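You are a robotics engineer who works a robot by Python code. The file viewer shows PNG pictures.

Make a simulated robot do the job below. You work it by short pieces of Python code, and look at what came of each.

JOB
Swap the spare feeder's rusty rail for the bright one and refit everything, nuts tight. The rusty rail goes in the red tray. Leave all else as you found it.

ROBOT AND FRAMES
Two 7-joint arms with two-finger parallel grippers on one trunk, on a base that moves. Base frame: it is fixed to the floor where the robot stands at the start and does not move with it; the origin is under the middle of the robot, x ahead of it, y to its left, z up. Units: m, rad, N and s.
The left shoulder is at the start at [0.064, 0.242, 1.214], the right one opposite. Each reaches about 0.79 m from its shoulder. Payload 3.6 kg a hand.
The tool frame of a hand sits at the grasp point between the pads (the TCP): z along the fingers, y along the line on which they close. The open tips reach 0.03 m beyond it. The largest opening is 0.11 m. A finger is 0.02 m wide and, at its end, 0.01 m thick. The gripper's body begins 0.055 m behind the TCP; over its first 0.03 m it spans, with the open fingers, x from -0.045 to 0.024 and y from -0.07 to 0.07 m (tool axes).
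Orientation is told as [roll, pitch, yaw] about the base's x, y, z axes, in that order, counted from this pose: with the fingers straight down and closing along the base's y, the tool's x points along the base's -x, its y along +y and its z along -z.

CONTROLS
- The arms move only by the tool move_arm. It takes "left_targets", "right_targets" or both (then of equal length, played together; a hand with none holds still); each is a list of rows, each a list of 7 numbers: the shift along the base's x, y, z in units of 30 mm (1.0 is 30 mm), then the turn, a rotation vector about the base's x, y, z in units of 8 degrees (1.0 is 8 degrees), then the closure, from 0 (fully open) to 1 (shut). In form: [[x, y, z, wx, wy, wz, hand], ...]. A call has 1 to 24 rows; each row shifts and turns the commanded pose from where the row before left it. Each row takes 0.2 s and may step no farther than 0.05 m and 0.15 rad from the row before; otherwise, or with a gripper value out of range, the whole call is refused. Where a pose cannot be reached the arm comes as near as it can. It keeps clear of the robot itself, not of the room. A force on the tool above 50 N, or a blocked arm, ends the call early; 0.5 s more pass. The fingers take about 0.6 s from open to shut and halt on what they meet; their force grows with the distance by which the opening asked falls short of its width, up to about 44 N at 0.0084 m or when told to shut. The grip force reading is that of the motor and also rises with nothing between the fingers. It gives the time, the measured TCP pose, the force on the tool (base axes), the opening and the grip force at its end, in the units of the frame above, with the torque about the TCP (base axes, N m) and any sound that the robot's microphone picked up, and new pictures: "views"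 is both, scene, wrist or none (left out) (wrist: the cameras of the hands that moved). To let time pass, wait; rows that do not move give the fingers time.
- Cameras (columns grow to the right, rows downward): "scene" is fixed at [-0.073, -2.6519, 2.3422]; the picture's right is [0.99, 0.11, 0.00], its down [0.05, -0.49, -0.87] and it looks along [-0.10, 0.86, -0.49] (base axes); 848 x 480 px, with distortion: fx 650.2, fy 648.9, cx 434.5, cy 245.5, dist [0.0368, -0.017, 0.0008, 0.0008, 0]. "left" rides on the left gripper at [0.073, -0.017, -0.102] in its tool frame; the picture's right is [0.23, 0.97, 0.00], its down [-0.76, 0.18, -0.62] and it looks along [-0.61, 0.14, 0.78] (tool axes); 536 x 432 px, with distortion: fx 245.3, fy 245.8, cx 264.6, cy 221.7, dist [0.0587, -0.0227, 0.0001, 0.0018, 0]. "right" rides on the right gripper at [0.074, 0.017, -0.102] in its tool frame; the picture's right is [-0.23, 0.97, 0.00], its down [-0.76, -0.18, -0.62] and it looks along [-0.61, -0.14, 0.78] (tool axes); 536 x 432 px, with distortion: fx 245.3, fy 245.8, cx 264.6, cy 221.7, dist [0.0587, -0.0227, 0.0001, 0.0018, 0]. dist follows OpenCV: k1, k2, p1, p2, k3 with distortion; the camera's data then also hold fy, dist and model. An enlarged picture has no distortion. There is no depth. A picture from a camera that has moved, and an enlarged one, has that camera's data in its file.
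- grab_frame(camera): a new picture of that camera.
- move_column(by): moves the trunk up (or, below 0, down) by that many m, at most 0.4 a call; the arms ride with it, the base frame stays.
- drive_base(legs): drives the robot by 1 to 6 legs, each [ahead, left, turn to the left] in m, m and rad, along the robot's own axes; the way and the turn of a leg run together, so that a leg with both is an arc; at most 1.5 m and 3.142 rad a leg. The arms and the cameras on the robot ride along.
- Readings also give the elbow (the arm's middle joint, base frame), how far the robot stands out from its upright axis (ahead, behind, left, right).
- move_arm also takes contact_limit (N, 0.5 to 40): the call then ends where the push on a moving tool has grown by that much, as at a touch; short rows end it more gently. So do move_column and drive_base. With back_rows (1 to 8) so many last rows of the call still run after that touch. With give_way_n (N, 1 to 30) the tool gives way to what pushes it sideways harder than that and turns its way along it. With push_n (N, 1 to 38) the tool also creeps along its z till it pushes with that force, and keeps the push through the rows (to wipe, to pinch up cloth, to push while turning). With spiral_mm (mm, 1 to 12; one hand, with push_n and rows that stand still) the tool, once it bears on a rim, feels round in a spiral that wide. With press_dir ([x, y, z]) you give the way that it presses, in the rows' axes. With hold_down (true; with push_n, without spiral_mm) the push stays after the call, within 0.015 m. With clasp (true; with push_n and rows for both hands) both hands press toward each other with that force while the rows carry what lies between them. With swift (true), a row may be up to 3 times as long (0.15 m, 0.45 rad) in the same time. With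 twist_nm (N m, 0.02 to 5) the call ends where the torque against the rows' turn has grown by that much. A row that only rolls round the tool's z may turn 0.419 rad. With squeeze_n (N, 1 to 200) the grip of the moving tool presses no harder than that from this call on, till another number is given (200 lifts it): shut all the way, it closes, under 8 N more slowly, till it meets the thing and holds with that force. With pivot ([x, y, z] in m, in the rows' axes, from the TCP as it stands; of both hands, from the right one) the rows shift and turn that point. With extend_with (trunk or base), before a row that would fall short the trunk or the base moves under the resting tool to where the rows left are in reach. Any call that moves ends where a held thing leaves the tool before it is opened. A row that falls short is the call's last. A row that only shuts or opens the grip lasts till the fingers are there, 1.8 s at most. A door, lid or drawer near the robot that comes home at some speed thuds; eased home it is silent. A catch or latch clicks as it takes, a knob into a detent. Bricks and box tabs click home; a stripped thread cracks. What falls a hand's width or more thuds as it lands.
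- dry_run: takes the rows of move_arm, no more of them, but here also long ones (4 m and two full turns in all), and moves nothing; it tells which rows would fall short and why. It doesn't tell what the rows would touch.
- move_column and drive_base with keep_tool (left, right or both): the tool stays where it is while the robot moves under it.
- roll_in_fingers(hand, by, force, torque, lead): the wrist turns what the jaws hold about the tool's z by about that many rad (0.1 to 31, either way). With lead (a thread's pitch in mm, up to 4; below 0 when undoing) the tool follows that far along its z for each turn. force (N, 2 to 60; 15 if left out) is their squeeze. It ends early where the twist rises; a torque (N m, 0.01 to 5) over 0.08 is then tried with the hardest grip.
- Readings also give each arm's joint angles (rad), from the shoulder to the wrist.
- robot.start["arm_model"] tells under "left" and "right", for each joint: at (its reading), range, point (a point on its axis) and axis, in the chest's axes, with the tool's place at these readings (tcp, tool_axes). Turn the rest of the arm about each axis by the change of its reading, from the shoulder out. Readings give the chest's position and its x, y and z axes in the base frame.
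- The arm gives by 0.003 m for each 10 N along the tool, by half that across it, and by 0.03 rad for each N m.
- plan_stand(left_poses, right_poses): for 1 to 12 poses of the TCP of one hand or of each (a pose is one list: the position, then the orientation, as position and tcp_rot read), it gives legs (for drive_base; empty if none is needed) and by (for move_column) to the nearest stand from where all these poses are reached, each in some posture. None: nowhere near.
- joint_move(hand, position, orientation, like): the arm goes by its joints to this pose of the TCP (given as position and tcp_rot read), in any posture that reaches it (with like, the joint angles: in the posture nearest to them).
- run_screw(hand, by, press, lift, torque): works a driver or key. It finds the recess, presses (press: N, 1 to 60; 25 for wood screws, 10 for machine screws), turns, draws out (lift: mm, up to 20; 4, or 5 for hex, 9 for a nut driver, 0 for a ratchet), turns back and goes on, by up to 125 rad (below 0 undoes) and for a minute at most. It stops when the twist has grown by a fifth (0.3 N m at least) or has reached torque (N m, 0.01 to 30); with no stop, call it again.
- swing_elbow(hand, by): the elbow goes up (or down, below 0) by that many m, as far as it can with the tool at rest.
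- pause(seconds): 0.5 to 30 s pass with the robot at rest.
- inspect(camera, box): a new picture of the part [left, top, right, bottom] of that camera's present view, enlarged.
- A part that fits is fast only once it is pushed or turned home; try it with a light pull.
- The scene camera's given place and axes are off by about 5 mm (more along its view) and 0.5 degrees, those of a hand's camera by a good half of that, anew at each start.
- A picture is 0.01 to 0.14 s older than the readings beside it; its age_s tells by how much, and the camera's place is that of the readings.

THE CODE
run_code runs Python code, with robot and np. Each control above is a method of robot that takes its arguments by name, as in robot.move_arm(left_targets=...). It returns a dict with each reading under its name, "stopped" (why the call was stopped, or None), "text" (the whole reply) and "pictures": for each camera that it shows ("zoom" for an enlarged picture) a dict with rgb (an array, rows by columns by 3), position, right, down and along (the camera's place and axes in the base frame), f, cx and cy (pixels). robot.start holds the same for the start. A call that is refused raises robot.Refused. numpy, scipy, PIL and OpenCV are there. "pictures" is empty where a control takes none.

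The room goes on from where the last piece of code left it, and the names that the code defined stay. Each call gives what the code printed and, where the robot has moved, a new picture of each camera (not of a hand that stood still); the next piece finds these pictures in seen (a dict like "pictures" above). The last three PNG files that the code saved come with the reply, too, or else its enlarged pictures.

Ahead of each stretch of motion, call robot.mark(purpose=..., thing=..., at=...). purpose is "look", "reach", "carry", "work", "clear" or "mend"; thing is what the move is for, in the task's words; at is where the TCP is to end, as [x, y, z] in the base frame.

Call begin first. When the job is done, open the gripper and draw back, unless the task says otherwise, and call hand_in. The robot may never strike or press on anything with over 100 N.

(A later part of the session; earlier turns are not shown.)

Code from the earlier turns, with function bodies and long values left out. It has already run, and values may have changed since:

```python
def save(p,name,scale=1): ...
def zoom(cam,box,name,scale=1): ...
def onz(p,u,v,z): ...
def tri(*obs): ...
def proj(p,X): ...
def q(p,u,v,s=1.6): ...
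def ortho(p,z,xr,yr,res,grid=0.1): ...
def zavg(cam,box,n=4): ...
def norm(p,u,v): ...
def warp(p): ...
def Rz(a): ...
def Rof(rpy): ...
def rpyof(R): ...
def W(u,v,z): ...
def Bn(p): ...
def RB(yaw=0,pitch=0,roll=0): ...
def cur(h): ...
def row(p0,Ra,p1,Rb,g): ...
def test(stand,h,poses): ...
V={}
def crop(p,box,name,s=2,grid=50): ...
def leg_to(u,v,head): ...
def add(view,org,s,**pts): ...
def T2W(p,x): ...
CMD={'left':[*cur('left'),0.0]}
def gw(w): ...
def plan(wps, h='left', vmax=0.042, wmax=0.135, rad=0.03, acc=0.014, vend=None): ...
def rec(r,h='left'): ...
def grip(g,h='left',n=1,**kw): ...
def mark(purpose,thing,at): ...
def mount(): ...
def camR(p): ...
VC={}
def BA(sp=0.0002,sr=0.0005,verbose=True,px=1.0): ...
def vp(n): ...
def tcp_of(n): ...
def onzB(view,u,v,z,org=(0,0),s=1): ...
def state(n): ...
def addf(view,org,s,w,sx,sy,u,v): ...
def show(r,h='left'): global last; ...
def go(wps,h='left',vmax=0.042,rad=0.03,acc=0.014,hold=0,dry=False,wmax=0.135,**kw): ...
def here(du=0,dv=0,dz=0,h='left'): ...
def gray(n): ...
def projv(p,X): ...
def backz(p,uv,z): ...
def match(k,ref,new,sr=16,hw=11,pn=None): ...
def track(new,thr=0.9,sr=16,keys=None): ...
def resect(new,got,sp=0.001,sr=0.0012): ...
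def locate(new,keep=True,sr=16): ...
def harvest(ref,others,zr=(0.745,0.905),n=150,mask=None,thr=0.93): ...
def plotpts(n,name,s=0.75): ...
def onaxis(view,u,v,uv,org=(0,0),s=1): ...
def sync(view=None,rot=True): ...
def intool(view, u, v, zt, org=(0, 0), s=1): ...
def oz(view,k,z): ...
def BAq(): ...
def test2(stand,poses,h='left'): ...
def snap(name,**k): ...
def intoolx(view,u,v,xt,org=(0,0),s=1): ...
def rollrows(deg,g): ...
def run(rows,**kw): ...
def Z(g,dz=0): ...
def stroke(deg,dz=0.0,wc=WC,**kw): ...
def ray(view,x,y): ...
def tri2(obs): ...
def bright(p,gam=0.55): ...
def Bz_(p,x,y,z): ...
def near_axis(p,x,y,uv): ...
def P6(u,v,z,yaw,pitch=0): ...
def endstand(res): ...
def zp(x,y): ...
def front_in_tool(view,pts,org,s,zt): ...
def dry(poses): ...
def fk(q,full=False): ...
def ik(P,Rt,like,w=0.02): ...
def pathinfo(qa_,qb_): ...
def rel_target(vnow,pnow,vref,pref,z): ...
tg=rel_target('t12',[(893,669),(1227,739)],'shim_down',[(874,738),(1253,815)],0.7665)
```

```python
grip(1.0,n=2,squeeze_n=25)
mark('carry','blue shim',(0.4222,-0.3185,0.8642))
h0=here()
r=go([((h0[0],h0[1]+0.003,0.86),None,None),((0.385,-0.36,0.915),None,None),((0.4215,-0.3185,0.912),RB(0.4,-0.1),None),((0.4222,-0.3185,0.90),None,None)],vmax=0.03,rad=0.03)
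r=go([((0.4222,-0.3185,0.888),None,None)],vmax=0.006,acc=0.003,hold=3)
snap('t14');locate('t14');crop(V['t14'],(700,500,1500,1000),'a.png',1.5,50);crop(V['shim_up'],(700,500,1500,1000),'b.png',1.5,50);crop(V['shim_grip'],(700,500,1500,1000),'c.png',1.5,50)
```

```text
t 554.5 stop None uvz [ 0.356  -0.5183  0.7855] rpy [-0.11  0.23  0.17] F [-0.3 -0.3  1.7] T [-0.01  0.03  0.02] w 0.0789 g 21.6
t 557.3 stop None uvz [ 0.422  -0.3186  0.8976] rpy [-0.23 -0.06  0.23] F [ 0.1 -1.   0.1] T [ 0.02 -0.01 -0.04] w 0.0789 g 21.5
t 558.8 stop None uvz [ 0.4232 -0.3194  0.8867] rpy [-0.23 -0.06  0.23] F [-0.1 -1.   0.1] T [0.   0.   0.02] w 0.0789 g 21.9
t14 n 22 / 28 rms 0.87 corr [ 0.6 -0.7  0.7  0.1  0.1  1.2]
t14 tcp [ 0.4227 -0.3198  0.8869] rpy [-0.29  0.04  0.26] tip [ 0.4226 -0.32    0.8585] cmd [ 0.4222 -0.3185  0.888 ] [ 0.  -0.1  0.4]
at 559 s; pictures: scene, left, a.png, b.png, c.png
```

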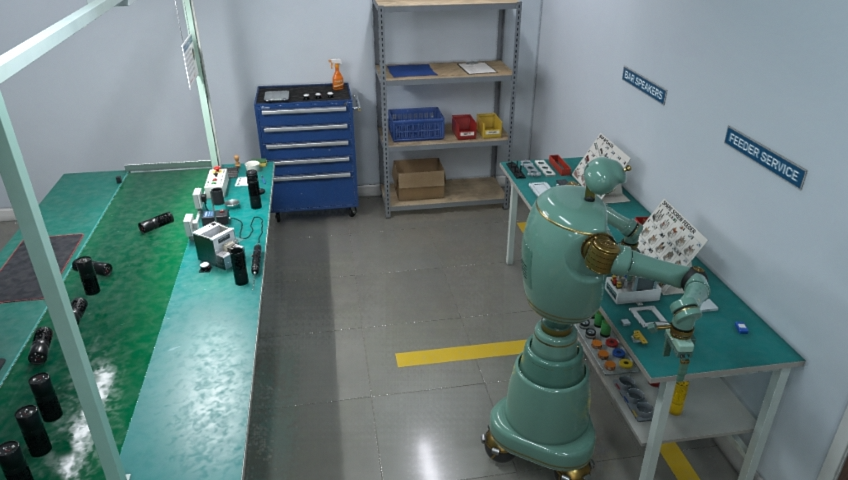

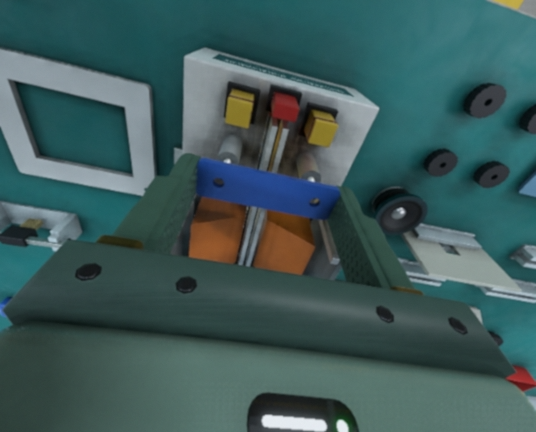

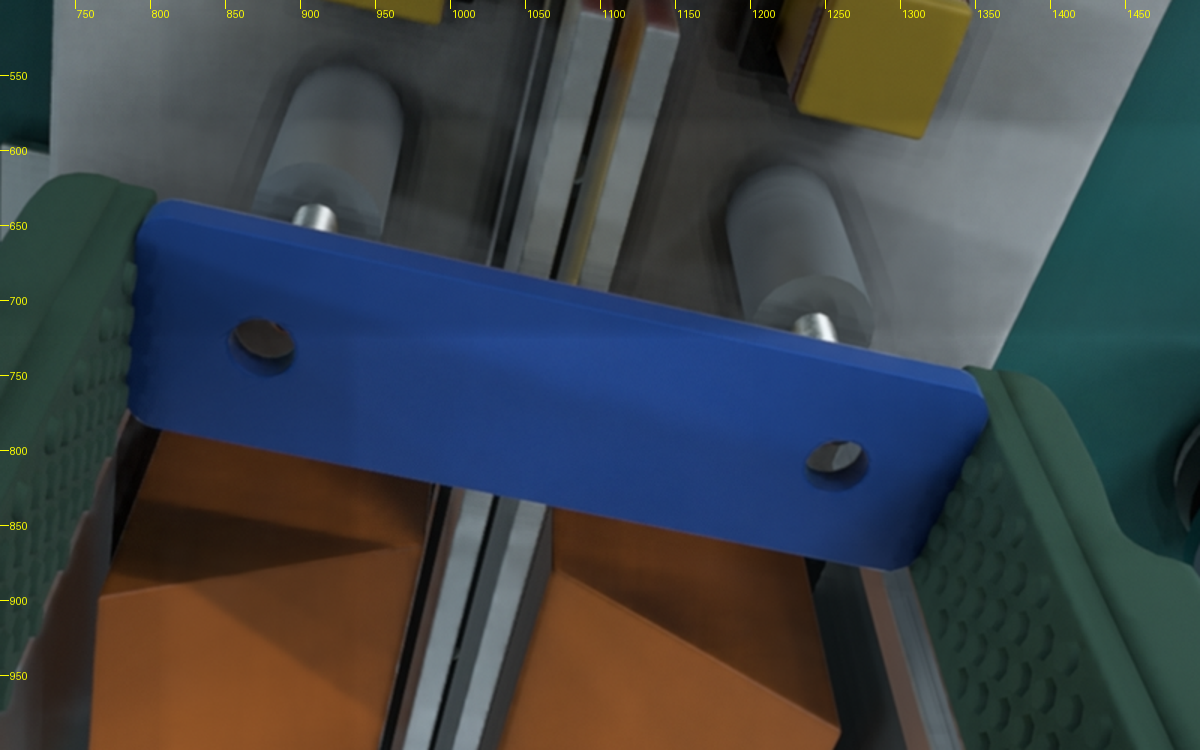

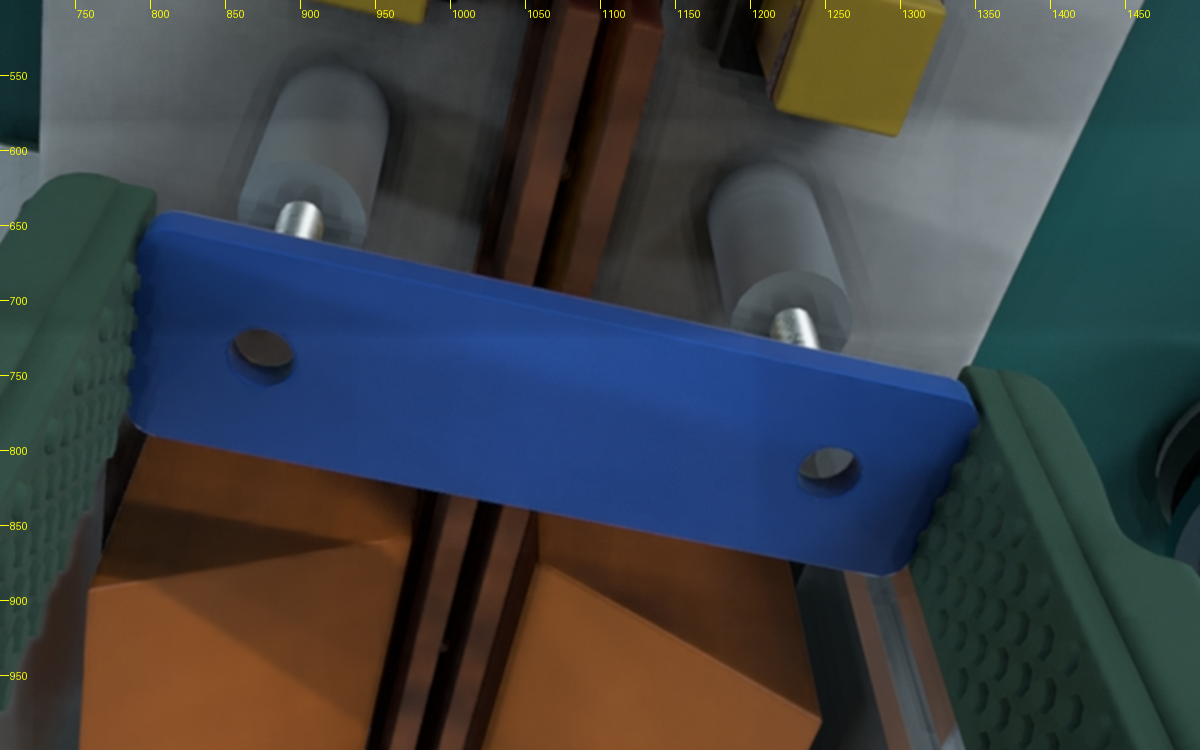

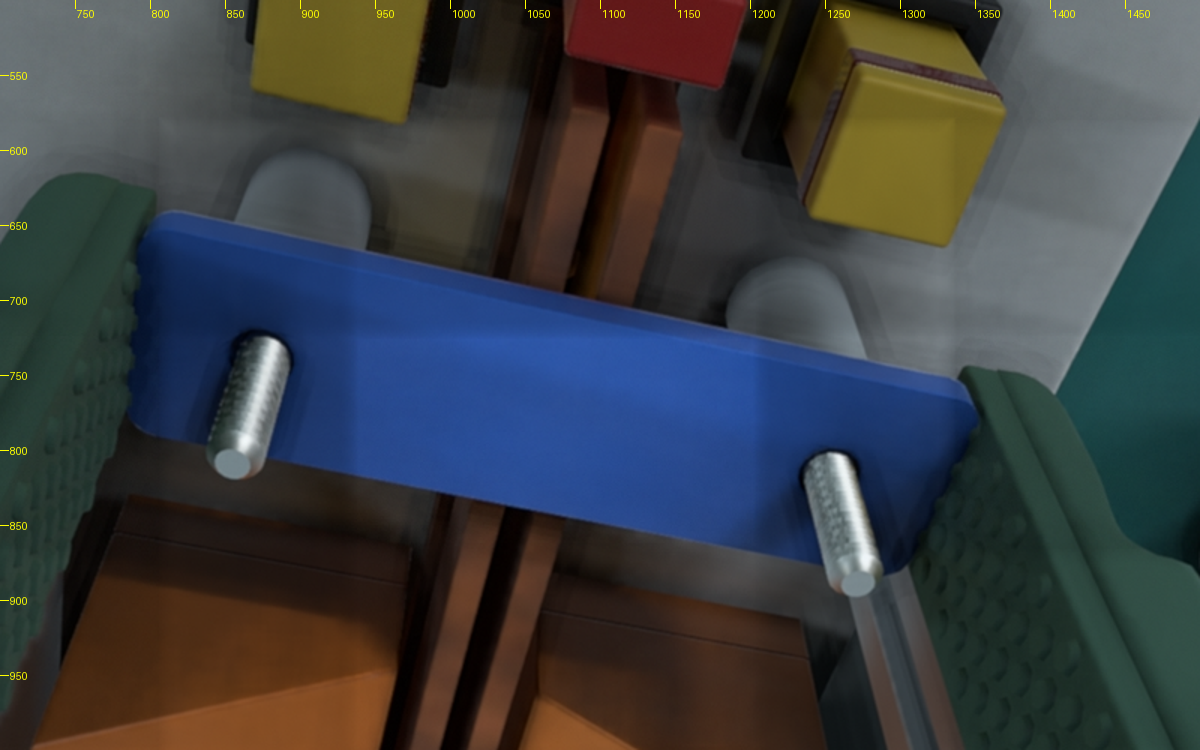

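```python
def holes(view,pa,pb,dist,org,s):
    zs=np.linspace(0,0.04,401);dd=[np.linalg.norm(intool(view,*pa,z,org,s)-intool(view,*pb,z,org,s)) for z in zs]
    zt=zs[np.argmin(np.abs(np.array(dd)-dist))];return intool(view,*pa,zt,org,s),intool(view,*pb,zt,org,s)
def toW(view,x): p,R=tcp_of(view);return Bn(p+R@x)
o=(700,500);s=1.5
for vw,pa,pb in (('t14',(262,346),(836,466)),('shim_up',(261,357),(829,473)),('shim_grip',(261,357),(829,473))):
    a,b=holes(vw,pa,pb,0.056,o,s);print(vw,a,b,toW(vw,a),toW(vw,b))
print([onzB('shim_grip',x,y,0.8618,o,s) for x,y in ((232,463),(858,583))])
print([onzB('t14',x,y,0.8425,o,s) for x,y in ((314,220),(813,328))],[onzB('shim_up',x,y,0.8425,o,s) for x,y in ((300,216),(792,323))])
```

```text
t14 [ 0.0013 -0.028   0.0185] [0.0009 0.028  0.0185] [ 0.4214 -0.3479  0.8685] [ 0.4216 -0.2919  0.8682]
shim_up [-0.0004 -0.028   0.0194] [-0.0005  0.028   0.0194] [ 0.4221 -0.3464  0.87  ] [ 0.4219 -0.2904  0.87  ]
shim_grip [-0.0004 -0.028   0.0194] [-0.0005  0.028   0.0194] [ 0.4214 -0.3467  0.8448] [ 0.4212 -0.2907  0.8447]
[array([ 0.4218, -0.3465,  0.8618]), array([ 0.4215, -0.2905,  0.8618])]
[array([ 0.4206, -0.3466,  0.8425]), array([ 0.4203, -0.291 ,  0.8425])] [array([ 0.4206, -0.3466,  0.8425]), array([ 0.4204, -0.2911,  0.8425])]
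at 559 s; pictures: none, as the robot has not moved
```

```python
h0=here()
r=go([((h0[0],h0[1]+0.0012,0.8855),RB(0.5,-0.1,0.22),None),((h0[0],h0[1]+0.0012,0.862),None,None)],vmax=0.003,acc=0.0012,rad=0.001,contact_limit=6,hold=2)
snap('t15');locate('t15');crop(V['t15'],(700,500,1500,1000),'a.png',1.5,50)
```

```text
t 561.6 stop None uvz [ 0.4225 -0.3184  0.8634] rpy [-0.23  0.06  0.4 ] F [-0.7  1.2  2.7] T [-0.14  0.01 -0.01] w 0.0789 g 21.6
t15 n 17 / 25 rms 1.0 corr [-0.5 -1.1  0.2 -0.7  0.1 -0.7]
t15 tcp [ 0.4228 -0.3185  0.863 ] rpy [-0.21  0.12  0.47] tip [ 0.4227 -0.3186  0.8347] cmd [ 0.4222 -0.3173  0.862 ] [ 0.22 -0.1   0.5 ]
at 562 s; pictures: scene, left, a.png
```

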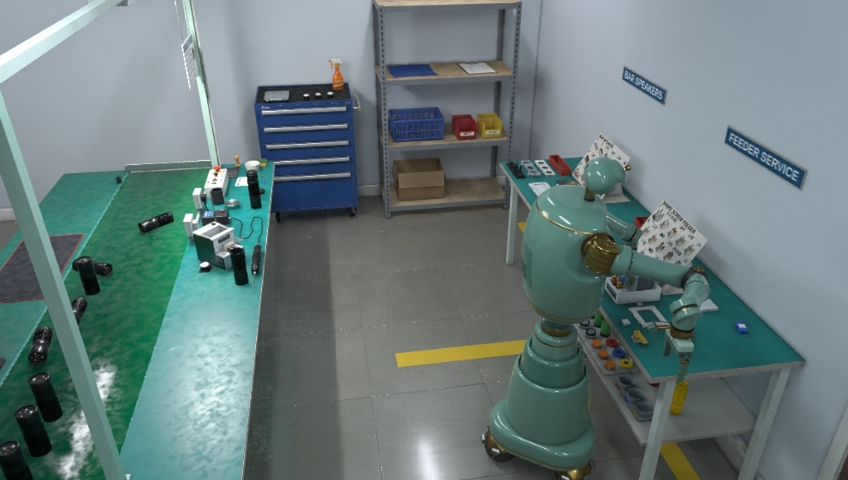

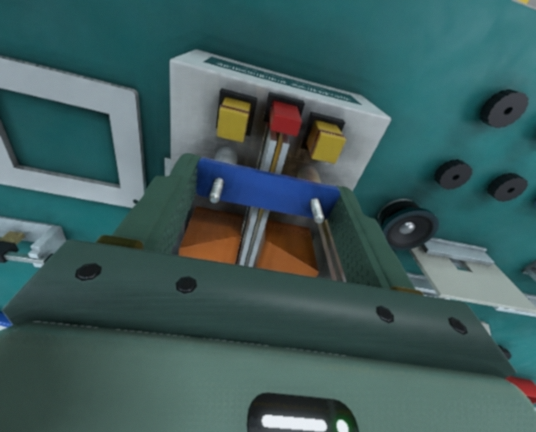

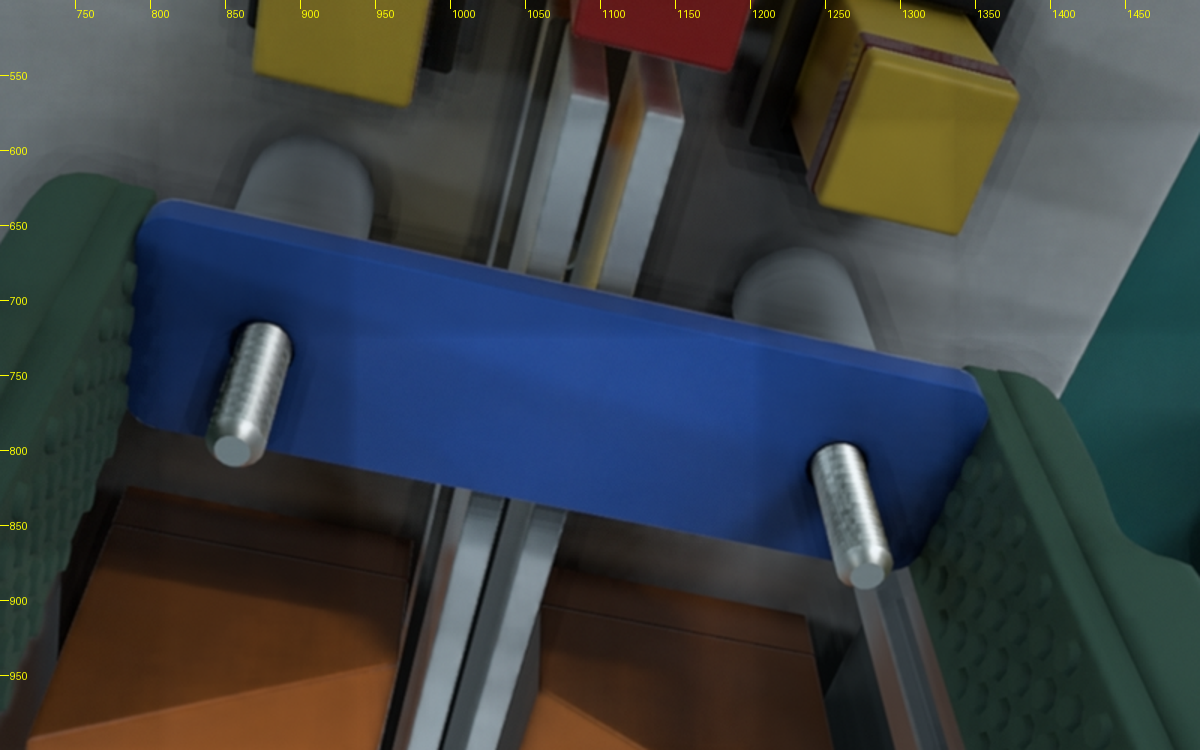

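```python
CMD['left']=[W(0.4226,-0.3183,0.8622),RB(0.43,0.03,-0.1),1.0]
mark('clear','blue shim',(0.42,-0.3183,0.905))
grip(gw(0.091),n=2)
mark('reach','yellow hold-down',(0.3438,-0.6293,0.7948))
r=go([((0.4215,-0.3183,0.908),None,gw(0.091)),((0.385,-0.39,0.925),None,gw(0.06)),((0.345,-0.62,0.885),RB(0.3),gw(0.034)),((0.3438,-0.6293,0.825),None,None)],vmax=0.038,rad=0.035,hold=3)
snap('t16');state('t16');crop(V['t16'],(600,400,1600,1100),'a.png',1.2,100);crop(V['hd_down'],(600,400,1600,1100),'b.png',1.2,100);state('hd_down')
```

```text
t 562.4 stop None uvz [ 0.4238 -0.3174  0.8615] rpy [-0.23  0.06  0.4 ] F [ 1.2 -0.  -0.4] T [ 0.01 -0.04 -0.01] w 0.0911 g 0.0
t 566.1 stop None uvz [ 0.3428 -0.6274  0.8237] rpy [ 0.11 -0.17  0.17] F [-0.   0.9 -0.8] T [-0.02  0.02 -0.03] w 0.0338 g 0.0
t16 tcp [ 0.3437 -0.6283  0.8244] rpy [ 0.23 -0.2   0.17] tip [ 0.3438 -0.6282  0.796 ] cmd [ 0.3438 -0.6293  0.825 ] [0.  0.  0.3]
hd_down tcp [ 0.3433 -0.6295  0.7947] rpy [-0.18 -0.03  0.19] tip [ 0.3434 -0.6295  0.7663] cmd [ 0.3438 -0.6293  0.825 ] [0.  0.  0.3]
at 566 s; pictures: scene, left, a.png, b.png
```

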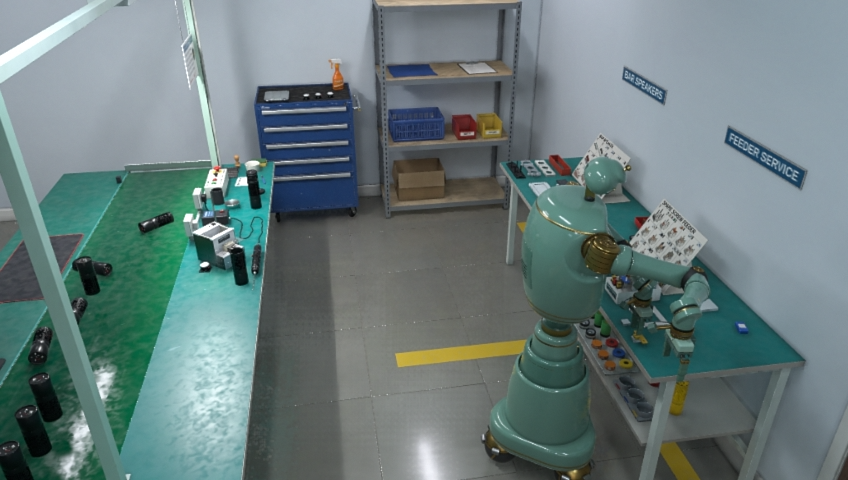

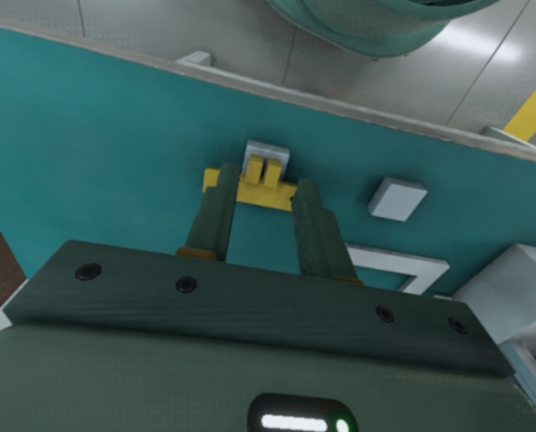

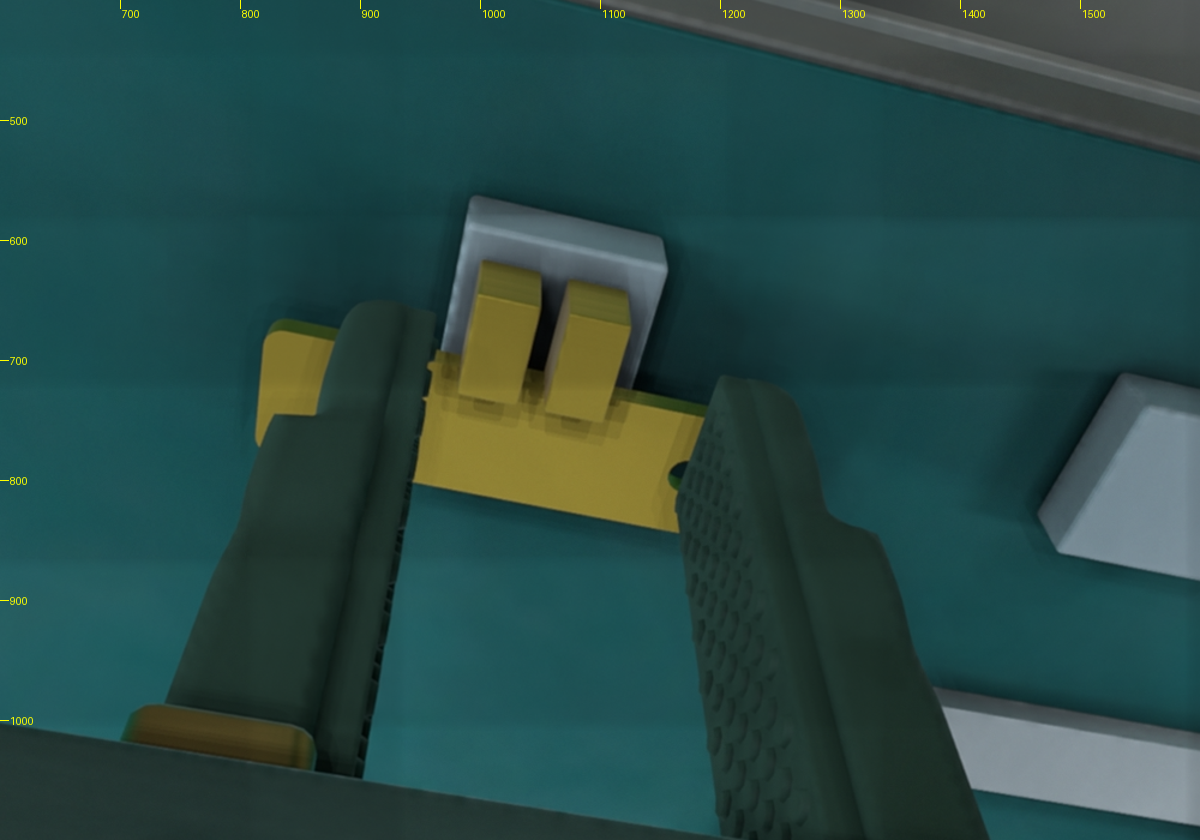

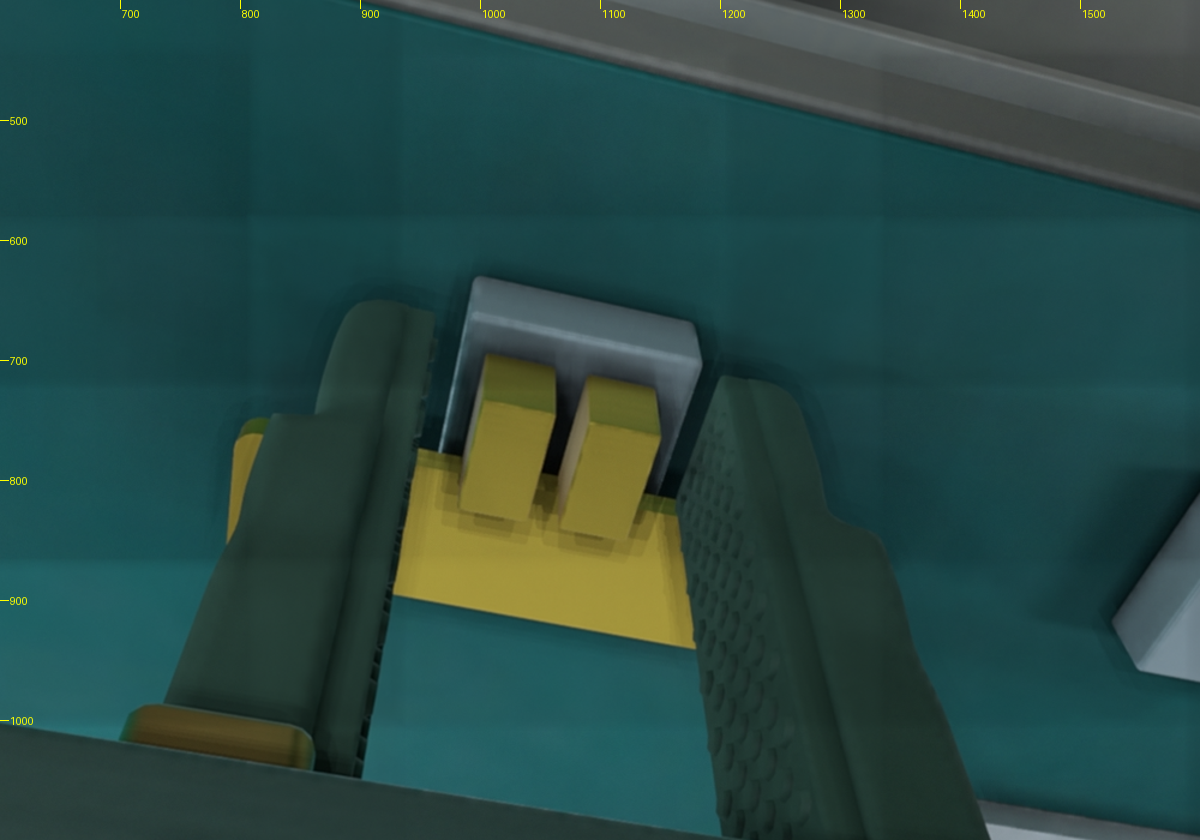

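```python
r=go([((0.3435,-0.6297,0.7952),RB(0.33,0.05,-0.1),None)],vmax=0.008,acc=0.004,hold=2)
grip(1.0,n=2,squeeze_n=35)
snap('t17');state('t17');crop(V['t17'],(700,550,1500,1050),'a.png',1.5,50);crop(V['hd_up'],(700,550,1500,1050),'b.png',1.5,50);crop(V['hd_grip'],(700,550,1500,1050),'c.png',1.5,50)
```

```text
t 568.0 stop None uvz [ 0.3433 -0.6294  0.7933] rpy [ 0.11 -0.17  0.17] F [ 0.3 -0.6 -0.1] T [-0.   -0.01 -0.02] w 0.0338 g 0.1
t 569.0 stop None uvz [ 0.3431 -0.6297  0.7938] rpy [ 0.23 -0.23  0.57] F [ 0.4  0.4 -0.6] T [-0.   -0.05  0.02] w 0.021 g 34.1
t17 tcp [ 0.3435 -0.6294  0.7934] rpy [ 0.23 -0.24  0.62] tip [ 0.3437 -0.6293  0.7651] cmd [ 0.3435 -0.6297  0.7952] [-0.1   0.05  0.33]
at 569 s; pictures: scene, left, a.png, b.png, c.png
```

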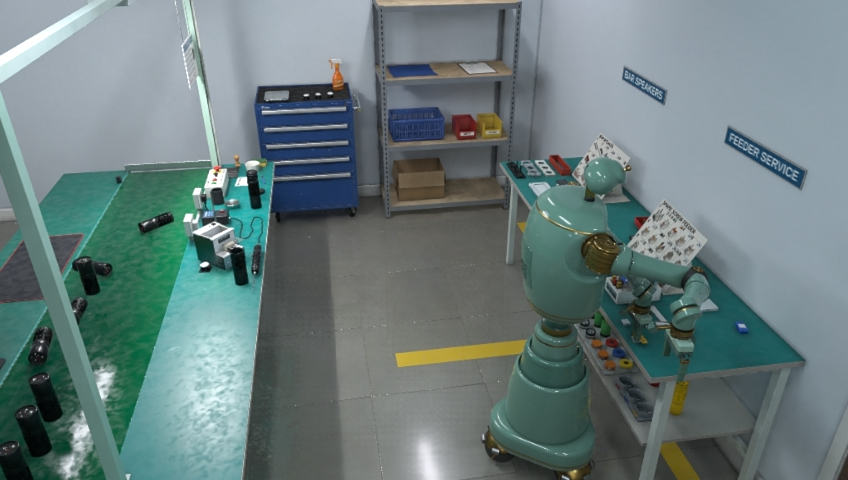

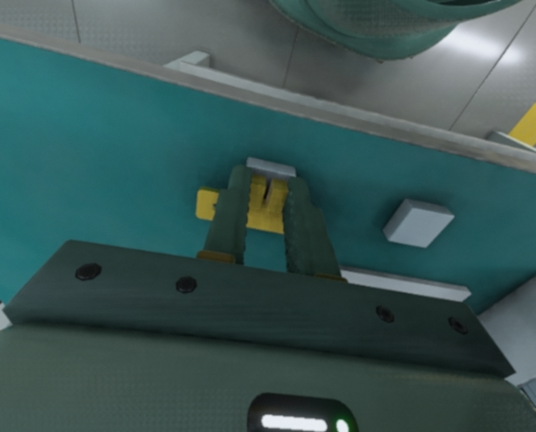

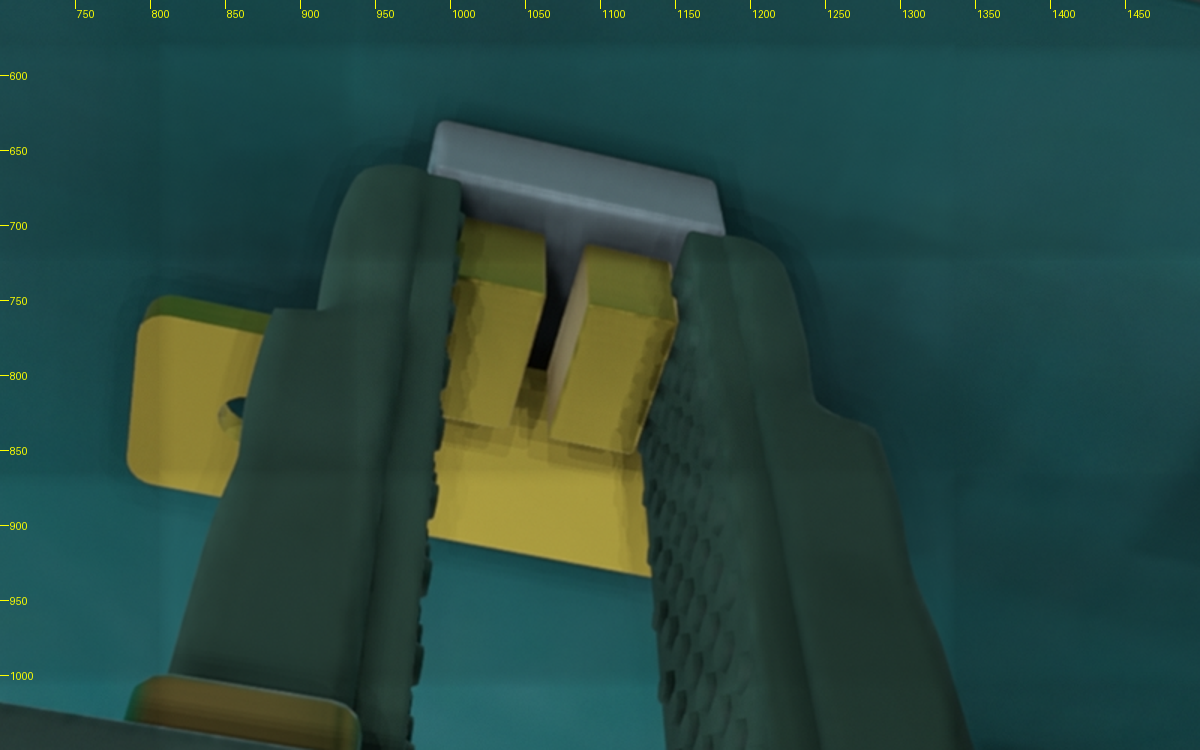

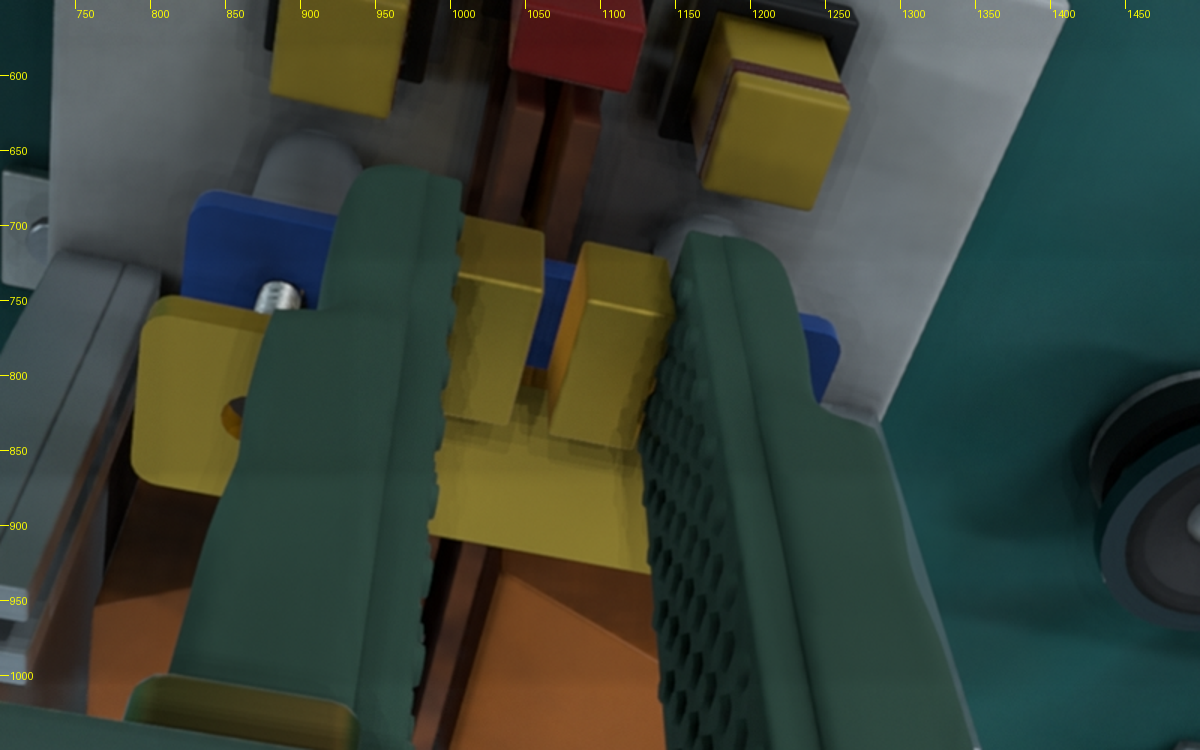

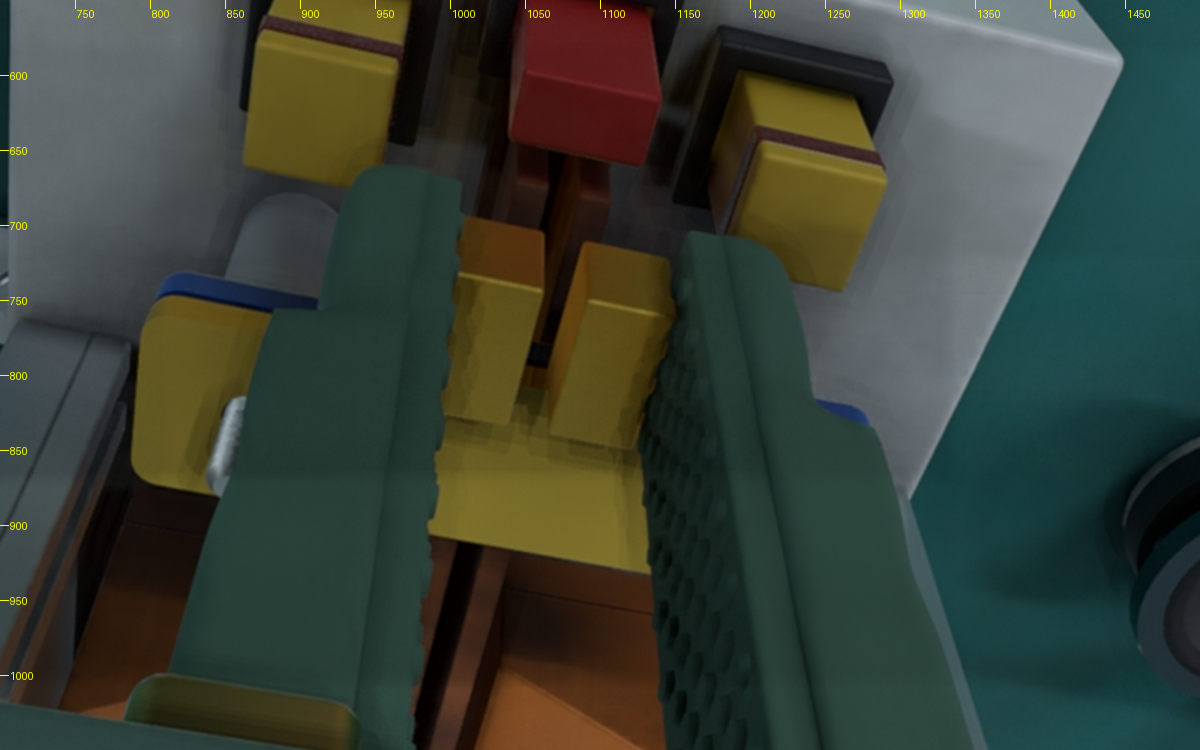

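```python
o=(700,550);s=1.5
def cmp(vnew,pn,vref,pr,zts):
    from scipy.optimize import least_squares
    X=np.array([intool(vref,*p,z,o,s) for p,z in zip(pr,zts)])
    def f(d): return np.concatenate([(intool(vnew,*p,x[2]+d[2],o,s)-x-d)[:2] for p,x in zip(pn,X)])
    r_=least_squares(f,np.zeros(3));return r_.x,np.abs(r_.fun).max()
pn=[(127,460),(139,325),(545,295),(508,428),(586,305),(550,437),(633,453),(545,235),(587,245)]
pr=[(131,462),(142,325),(543,289),(505,424),(587,300),(550,433),(631,448),(543,232),(586,242)]
d,e=cmp('t17',pn,'hd_up',pr,[0.0284,0.0284,0.0204,0.0204,0.0204,0.0204,0.0204,0.032,0.032]);print(d,e)
state('hd_grip');state('hd_up')
mark('carry','yellow hold-down',(0.401,-0.3184,0.8757))
h0=here()
r=go([((h0[0],h0[1]+0.004,0.87),None,None),((0.38,-0.40,0.925),None,None),((0.4005,-0.3184,0.922),RB(0.35,0,0),None),((0.401,-0.3184,0.91),None,None)],vmax=0.035,rad=0.03)
r=go([((0.401,-0.3184,0.8985),None,None)],vmax=0.006,acc=0.003,hold=3)
snap('t18');locate('t18');crop(V['t18'],(700,550,1500,1050),'a.png',1.5,50)
```

```text
[ 0.0002  0.     -0.0009] 0.0006671625357579187
hd_grip tcp [ 0.4001 -0.3183  0.8769] rpy [0.01 0.33 0.24] tip [ 0.4    -0.3183  0.8485] cmd [ 0.3435 -0.6297  0.7952] [-0.1   0.05  0.33]
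hd_up tcp [ 0.3992 -0.3182  0.8975] rpy [-0.    0.29  0.25] tip [ 0.399  -0.3182  0.8691] cmd [ 0.3435 -0.6297  0.7952] [-0.1   0.05  0.33]
t 572.1 stop None uvz [ 0.4029 -0.3132  0.908 ] rpy [0.23 0.   0.57] F [ 0.5  0.5 -0.8] T [-0.02  0.01  0.  ] w 0.021 g 34.8
t 573.6 stop None uvz [ 0.403  -0.3168  0.8957] rpy [ 0.29 -0.11  0.57] F [-0.2  0.2 -0.9] T [0.01 0.02 0.03] w 0.021 g 34.1
t18 n 30 / 36 rms 0.96 corr [ 0.4  0.1 -0.   1.4  1.4  0.3]
t18 tcp [ 0.4026 -0.3174  0.8961] rpy [ 0.25 -0.02  0.6 ] tip [ 0.4026 -0.3173  0.8677] cmd [ 0.401  -0.3184  0.8985] [0.   0.   0.35]
at 574 s; pictures: scene, left, a.png
```

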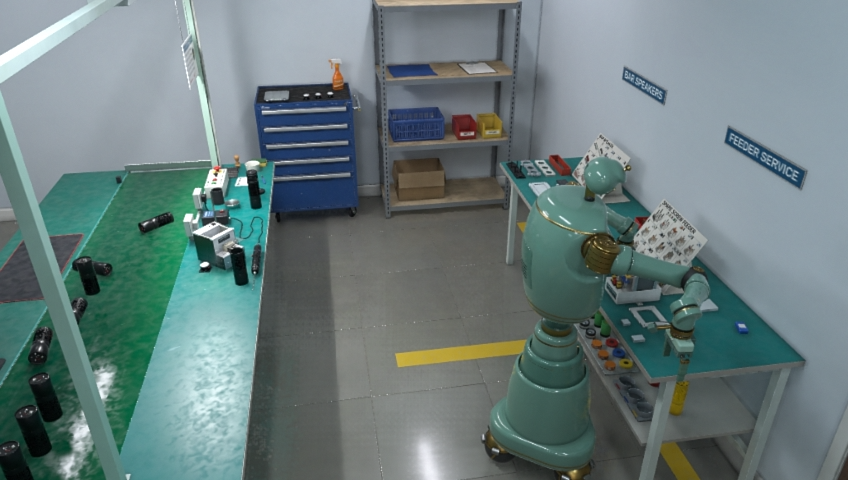

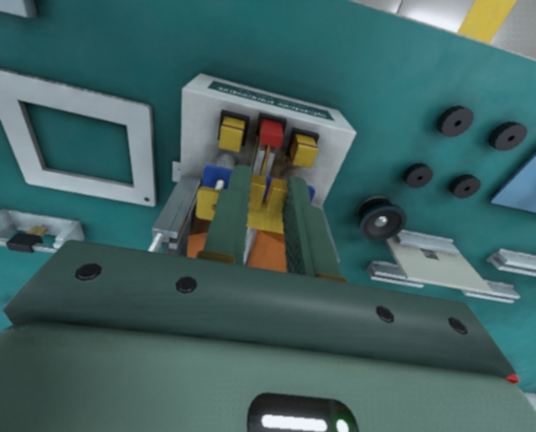

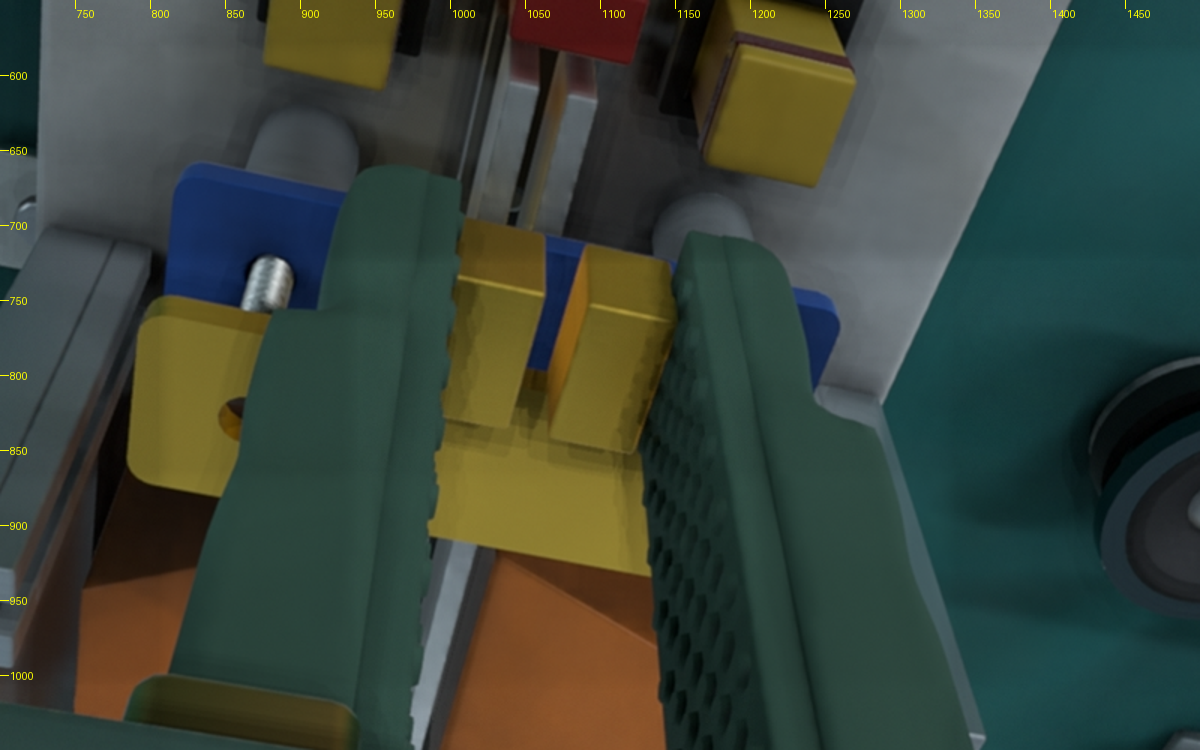

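```python
def intoolW(view,X): p,R=tcp_of(view);return R.T@(W(*X)-p)
SR=np.array([0.4218,-0.3465]);SL=np.array([0.4215,-0.2905])
HD=[intoolW('hd_grip',(*S_,0.8455))+d for S_ in (SR,SL)]
def errs(view,pts,tg): return [(toW(view,x)-np.r_[t,0]).round(4) for x,t in zip(pts,tg)]
print(errs('t18',HD,(SR,SL)))
h0=here()
r=go([((h0[0]-0.0019,h0[1]-0.0011,h0[2]-0.001),RB(0.15,0,-0.15),None)],vmax=0.003,acc=0.002,hold=4)
snap('t19');locate('t19');print(errs('t19',HD,(SR,SL)))
```

```text
[array([0.0026, 0.0013, 0.8657]), array([0.0023, 0.0012, 0.8659])]
t 574.9 stop None uvz [ 0.4012 -0.3184  0.8964] rpy [ 0.29 -0.11  0.57] F [-0.6 -0.3 -1.6] T [ 0.04 -0.01 -0.06] w 0.021 g 34.9
t19 n 30 / 36 rms 0.95 corr [ 0.4 -0.1  0.7 -1.1  2.1  0.3]
t19 tcp [ 0.4016 -0.3187  0.8959] rpy [ 0.25 -0.02  0.61] tip [ 0.4016 -0.3186  0.8675] cmd [ 0.3991 -0.3195  0.8975] [-0.15  0.    0.15]
[array([ 0.0016, -0.0001,  0.8654]), array([ 0.0012, -0.0001,  0.8656])]
at 575 s; pictures: scene, 1831_zoom.png, 1832_zoom.png, 1833_zoom.png
```

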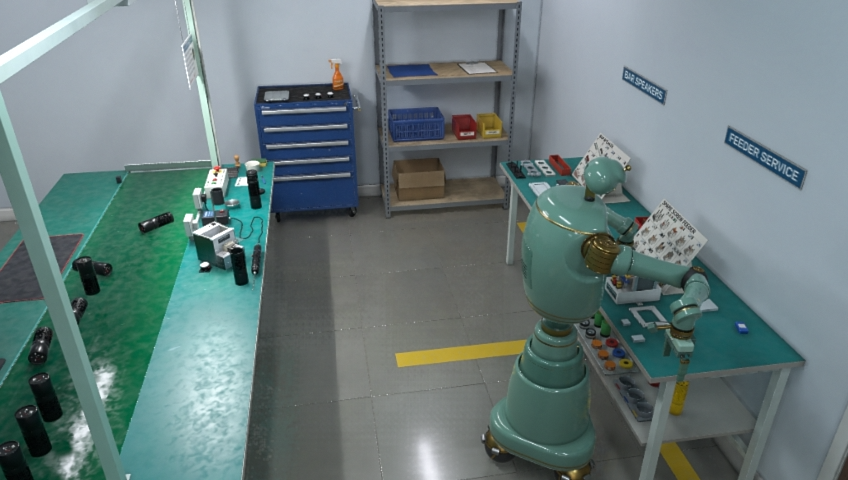

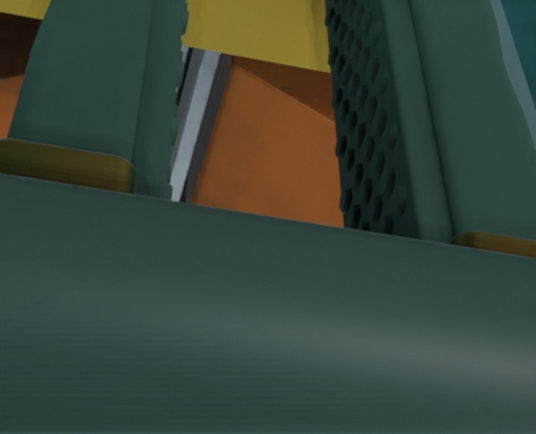

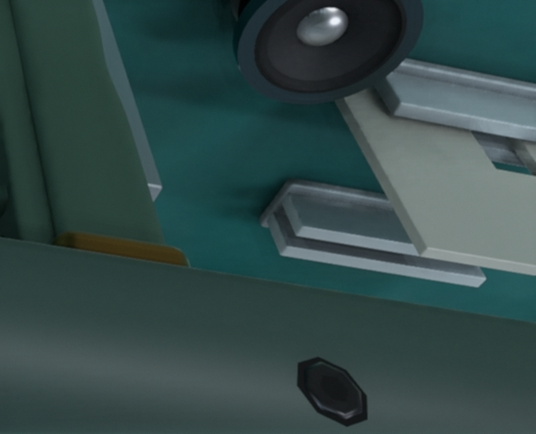

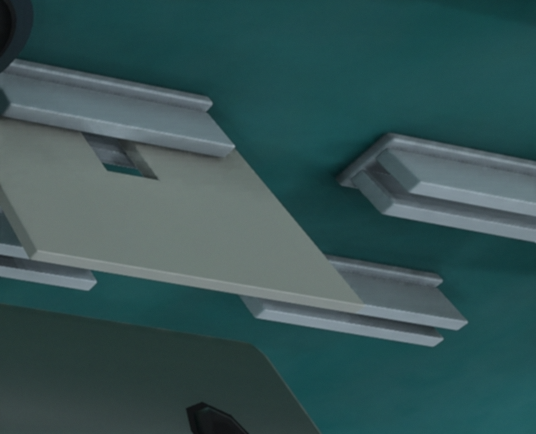

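```python
h0=here()
r=go([((h0[0]-0.0007,h0[1],h0[2]-0.0015),None,None),((h0[0]-0.0007,h0[1],0.8755),None,None)],vmax=0.003,acc=0.001,rad=0.0007,contact_limit=6,hold=2)
snap('t20');locate('t20');print(errs('t20',HD,(SR,SL)));crop(V['t20'],(700,550,1500,1050),'a.png',1.5,50)
```

```text
t 577.5 stop stopped in row 10 (left hand): the force on the tool changed by as much as was asked; the commanded pose now lies on the row's line, as far along as the tool got uvz [ 0.4    -0.3171  0.8755] rpy [ 0.29 -0.11  0.57] F [ 0.1  0.8 -0.4] T [0.02 0.   0.01] w 0.021 g 35.1
    stopped in row 10 (left hand): the force on the tool changed by as much as was asked; the commanded pose now lies on the row's line, as far along as the tool got
t20 n 22 / 30 rms 0.98 corr [ 0.8 -0.1  0.4  0.7  2.2  0.5]
t20 tcp [ 0.3999 -0.3179  0.8756] rpy [0.26 0.01 0.63] tip [ 0.3999 -0.3178  0.8472] cmd [ 0.3984 -0.3195  0.8755] [-0.15  0.    0.15]
[array([-0.0001,  0.0007,  0.8451]), array([-0.0004,  0.0007,  0.8453])]
at 578 s; pictures: scene, left, a.png
```

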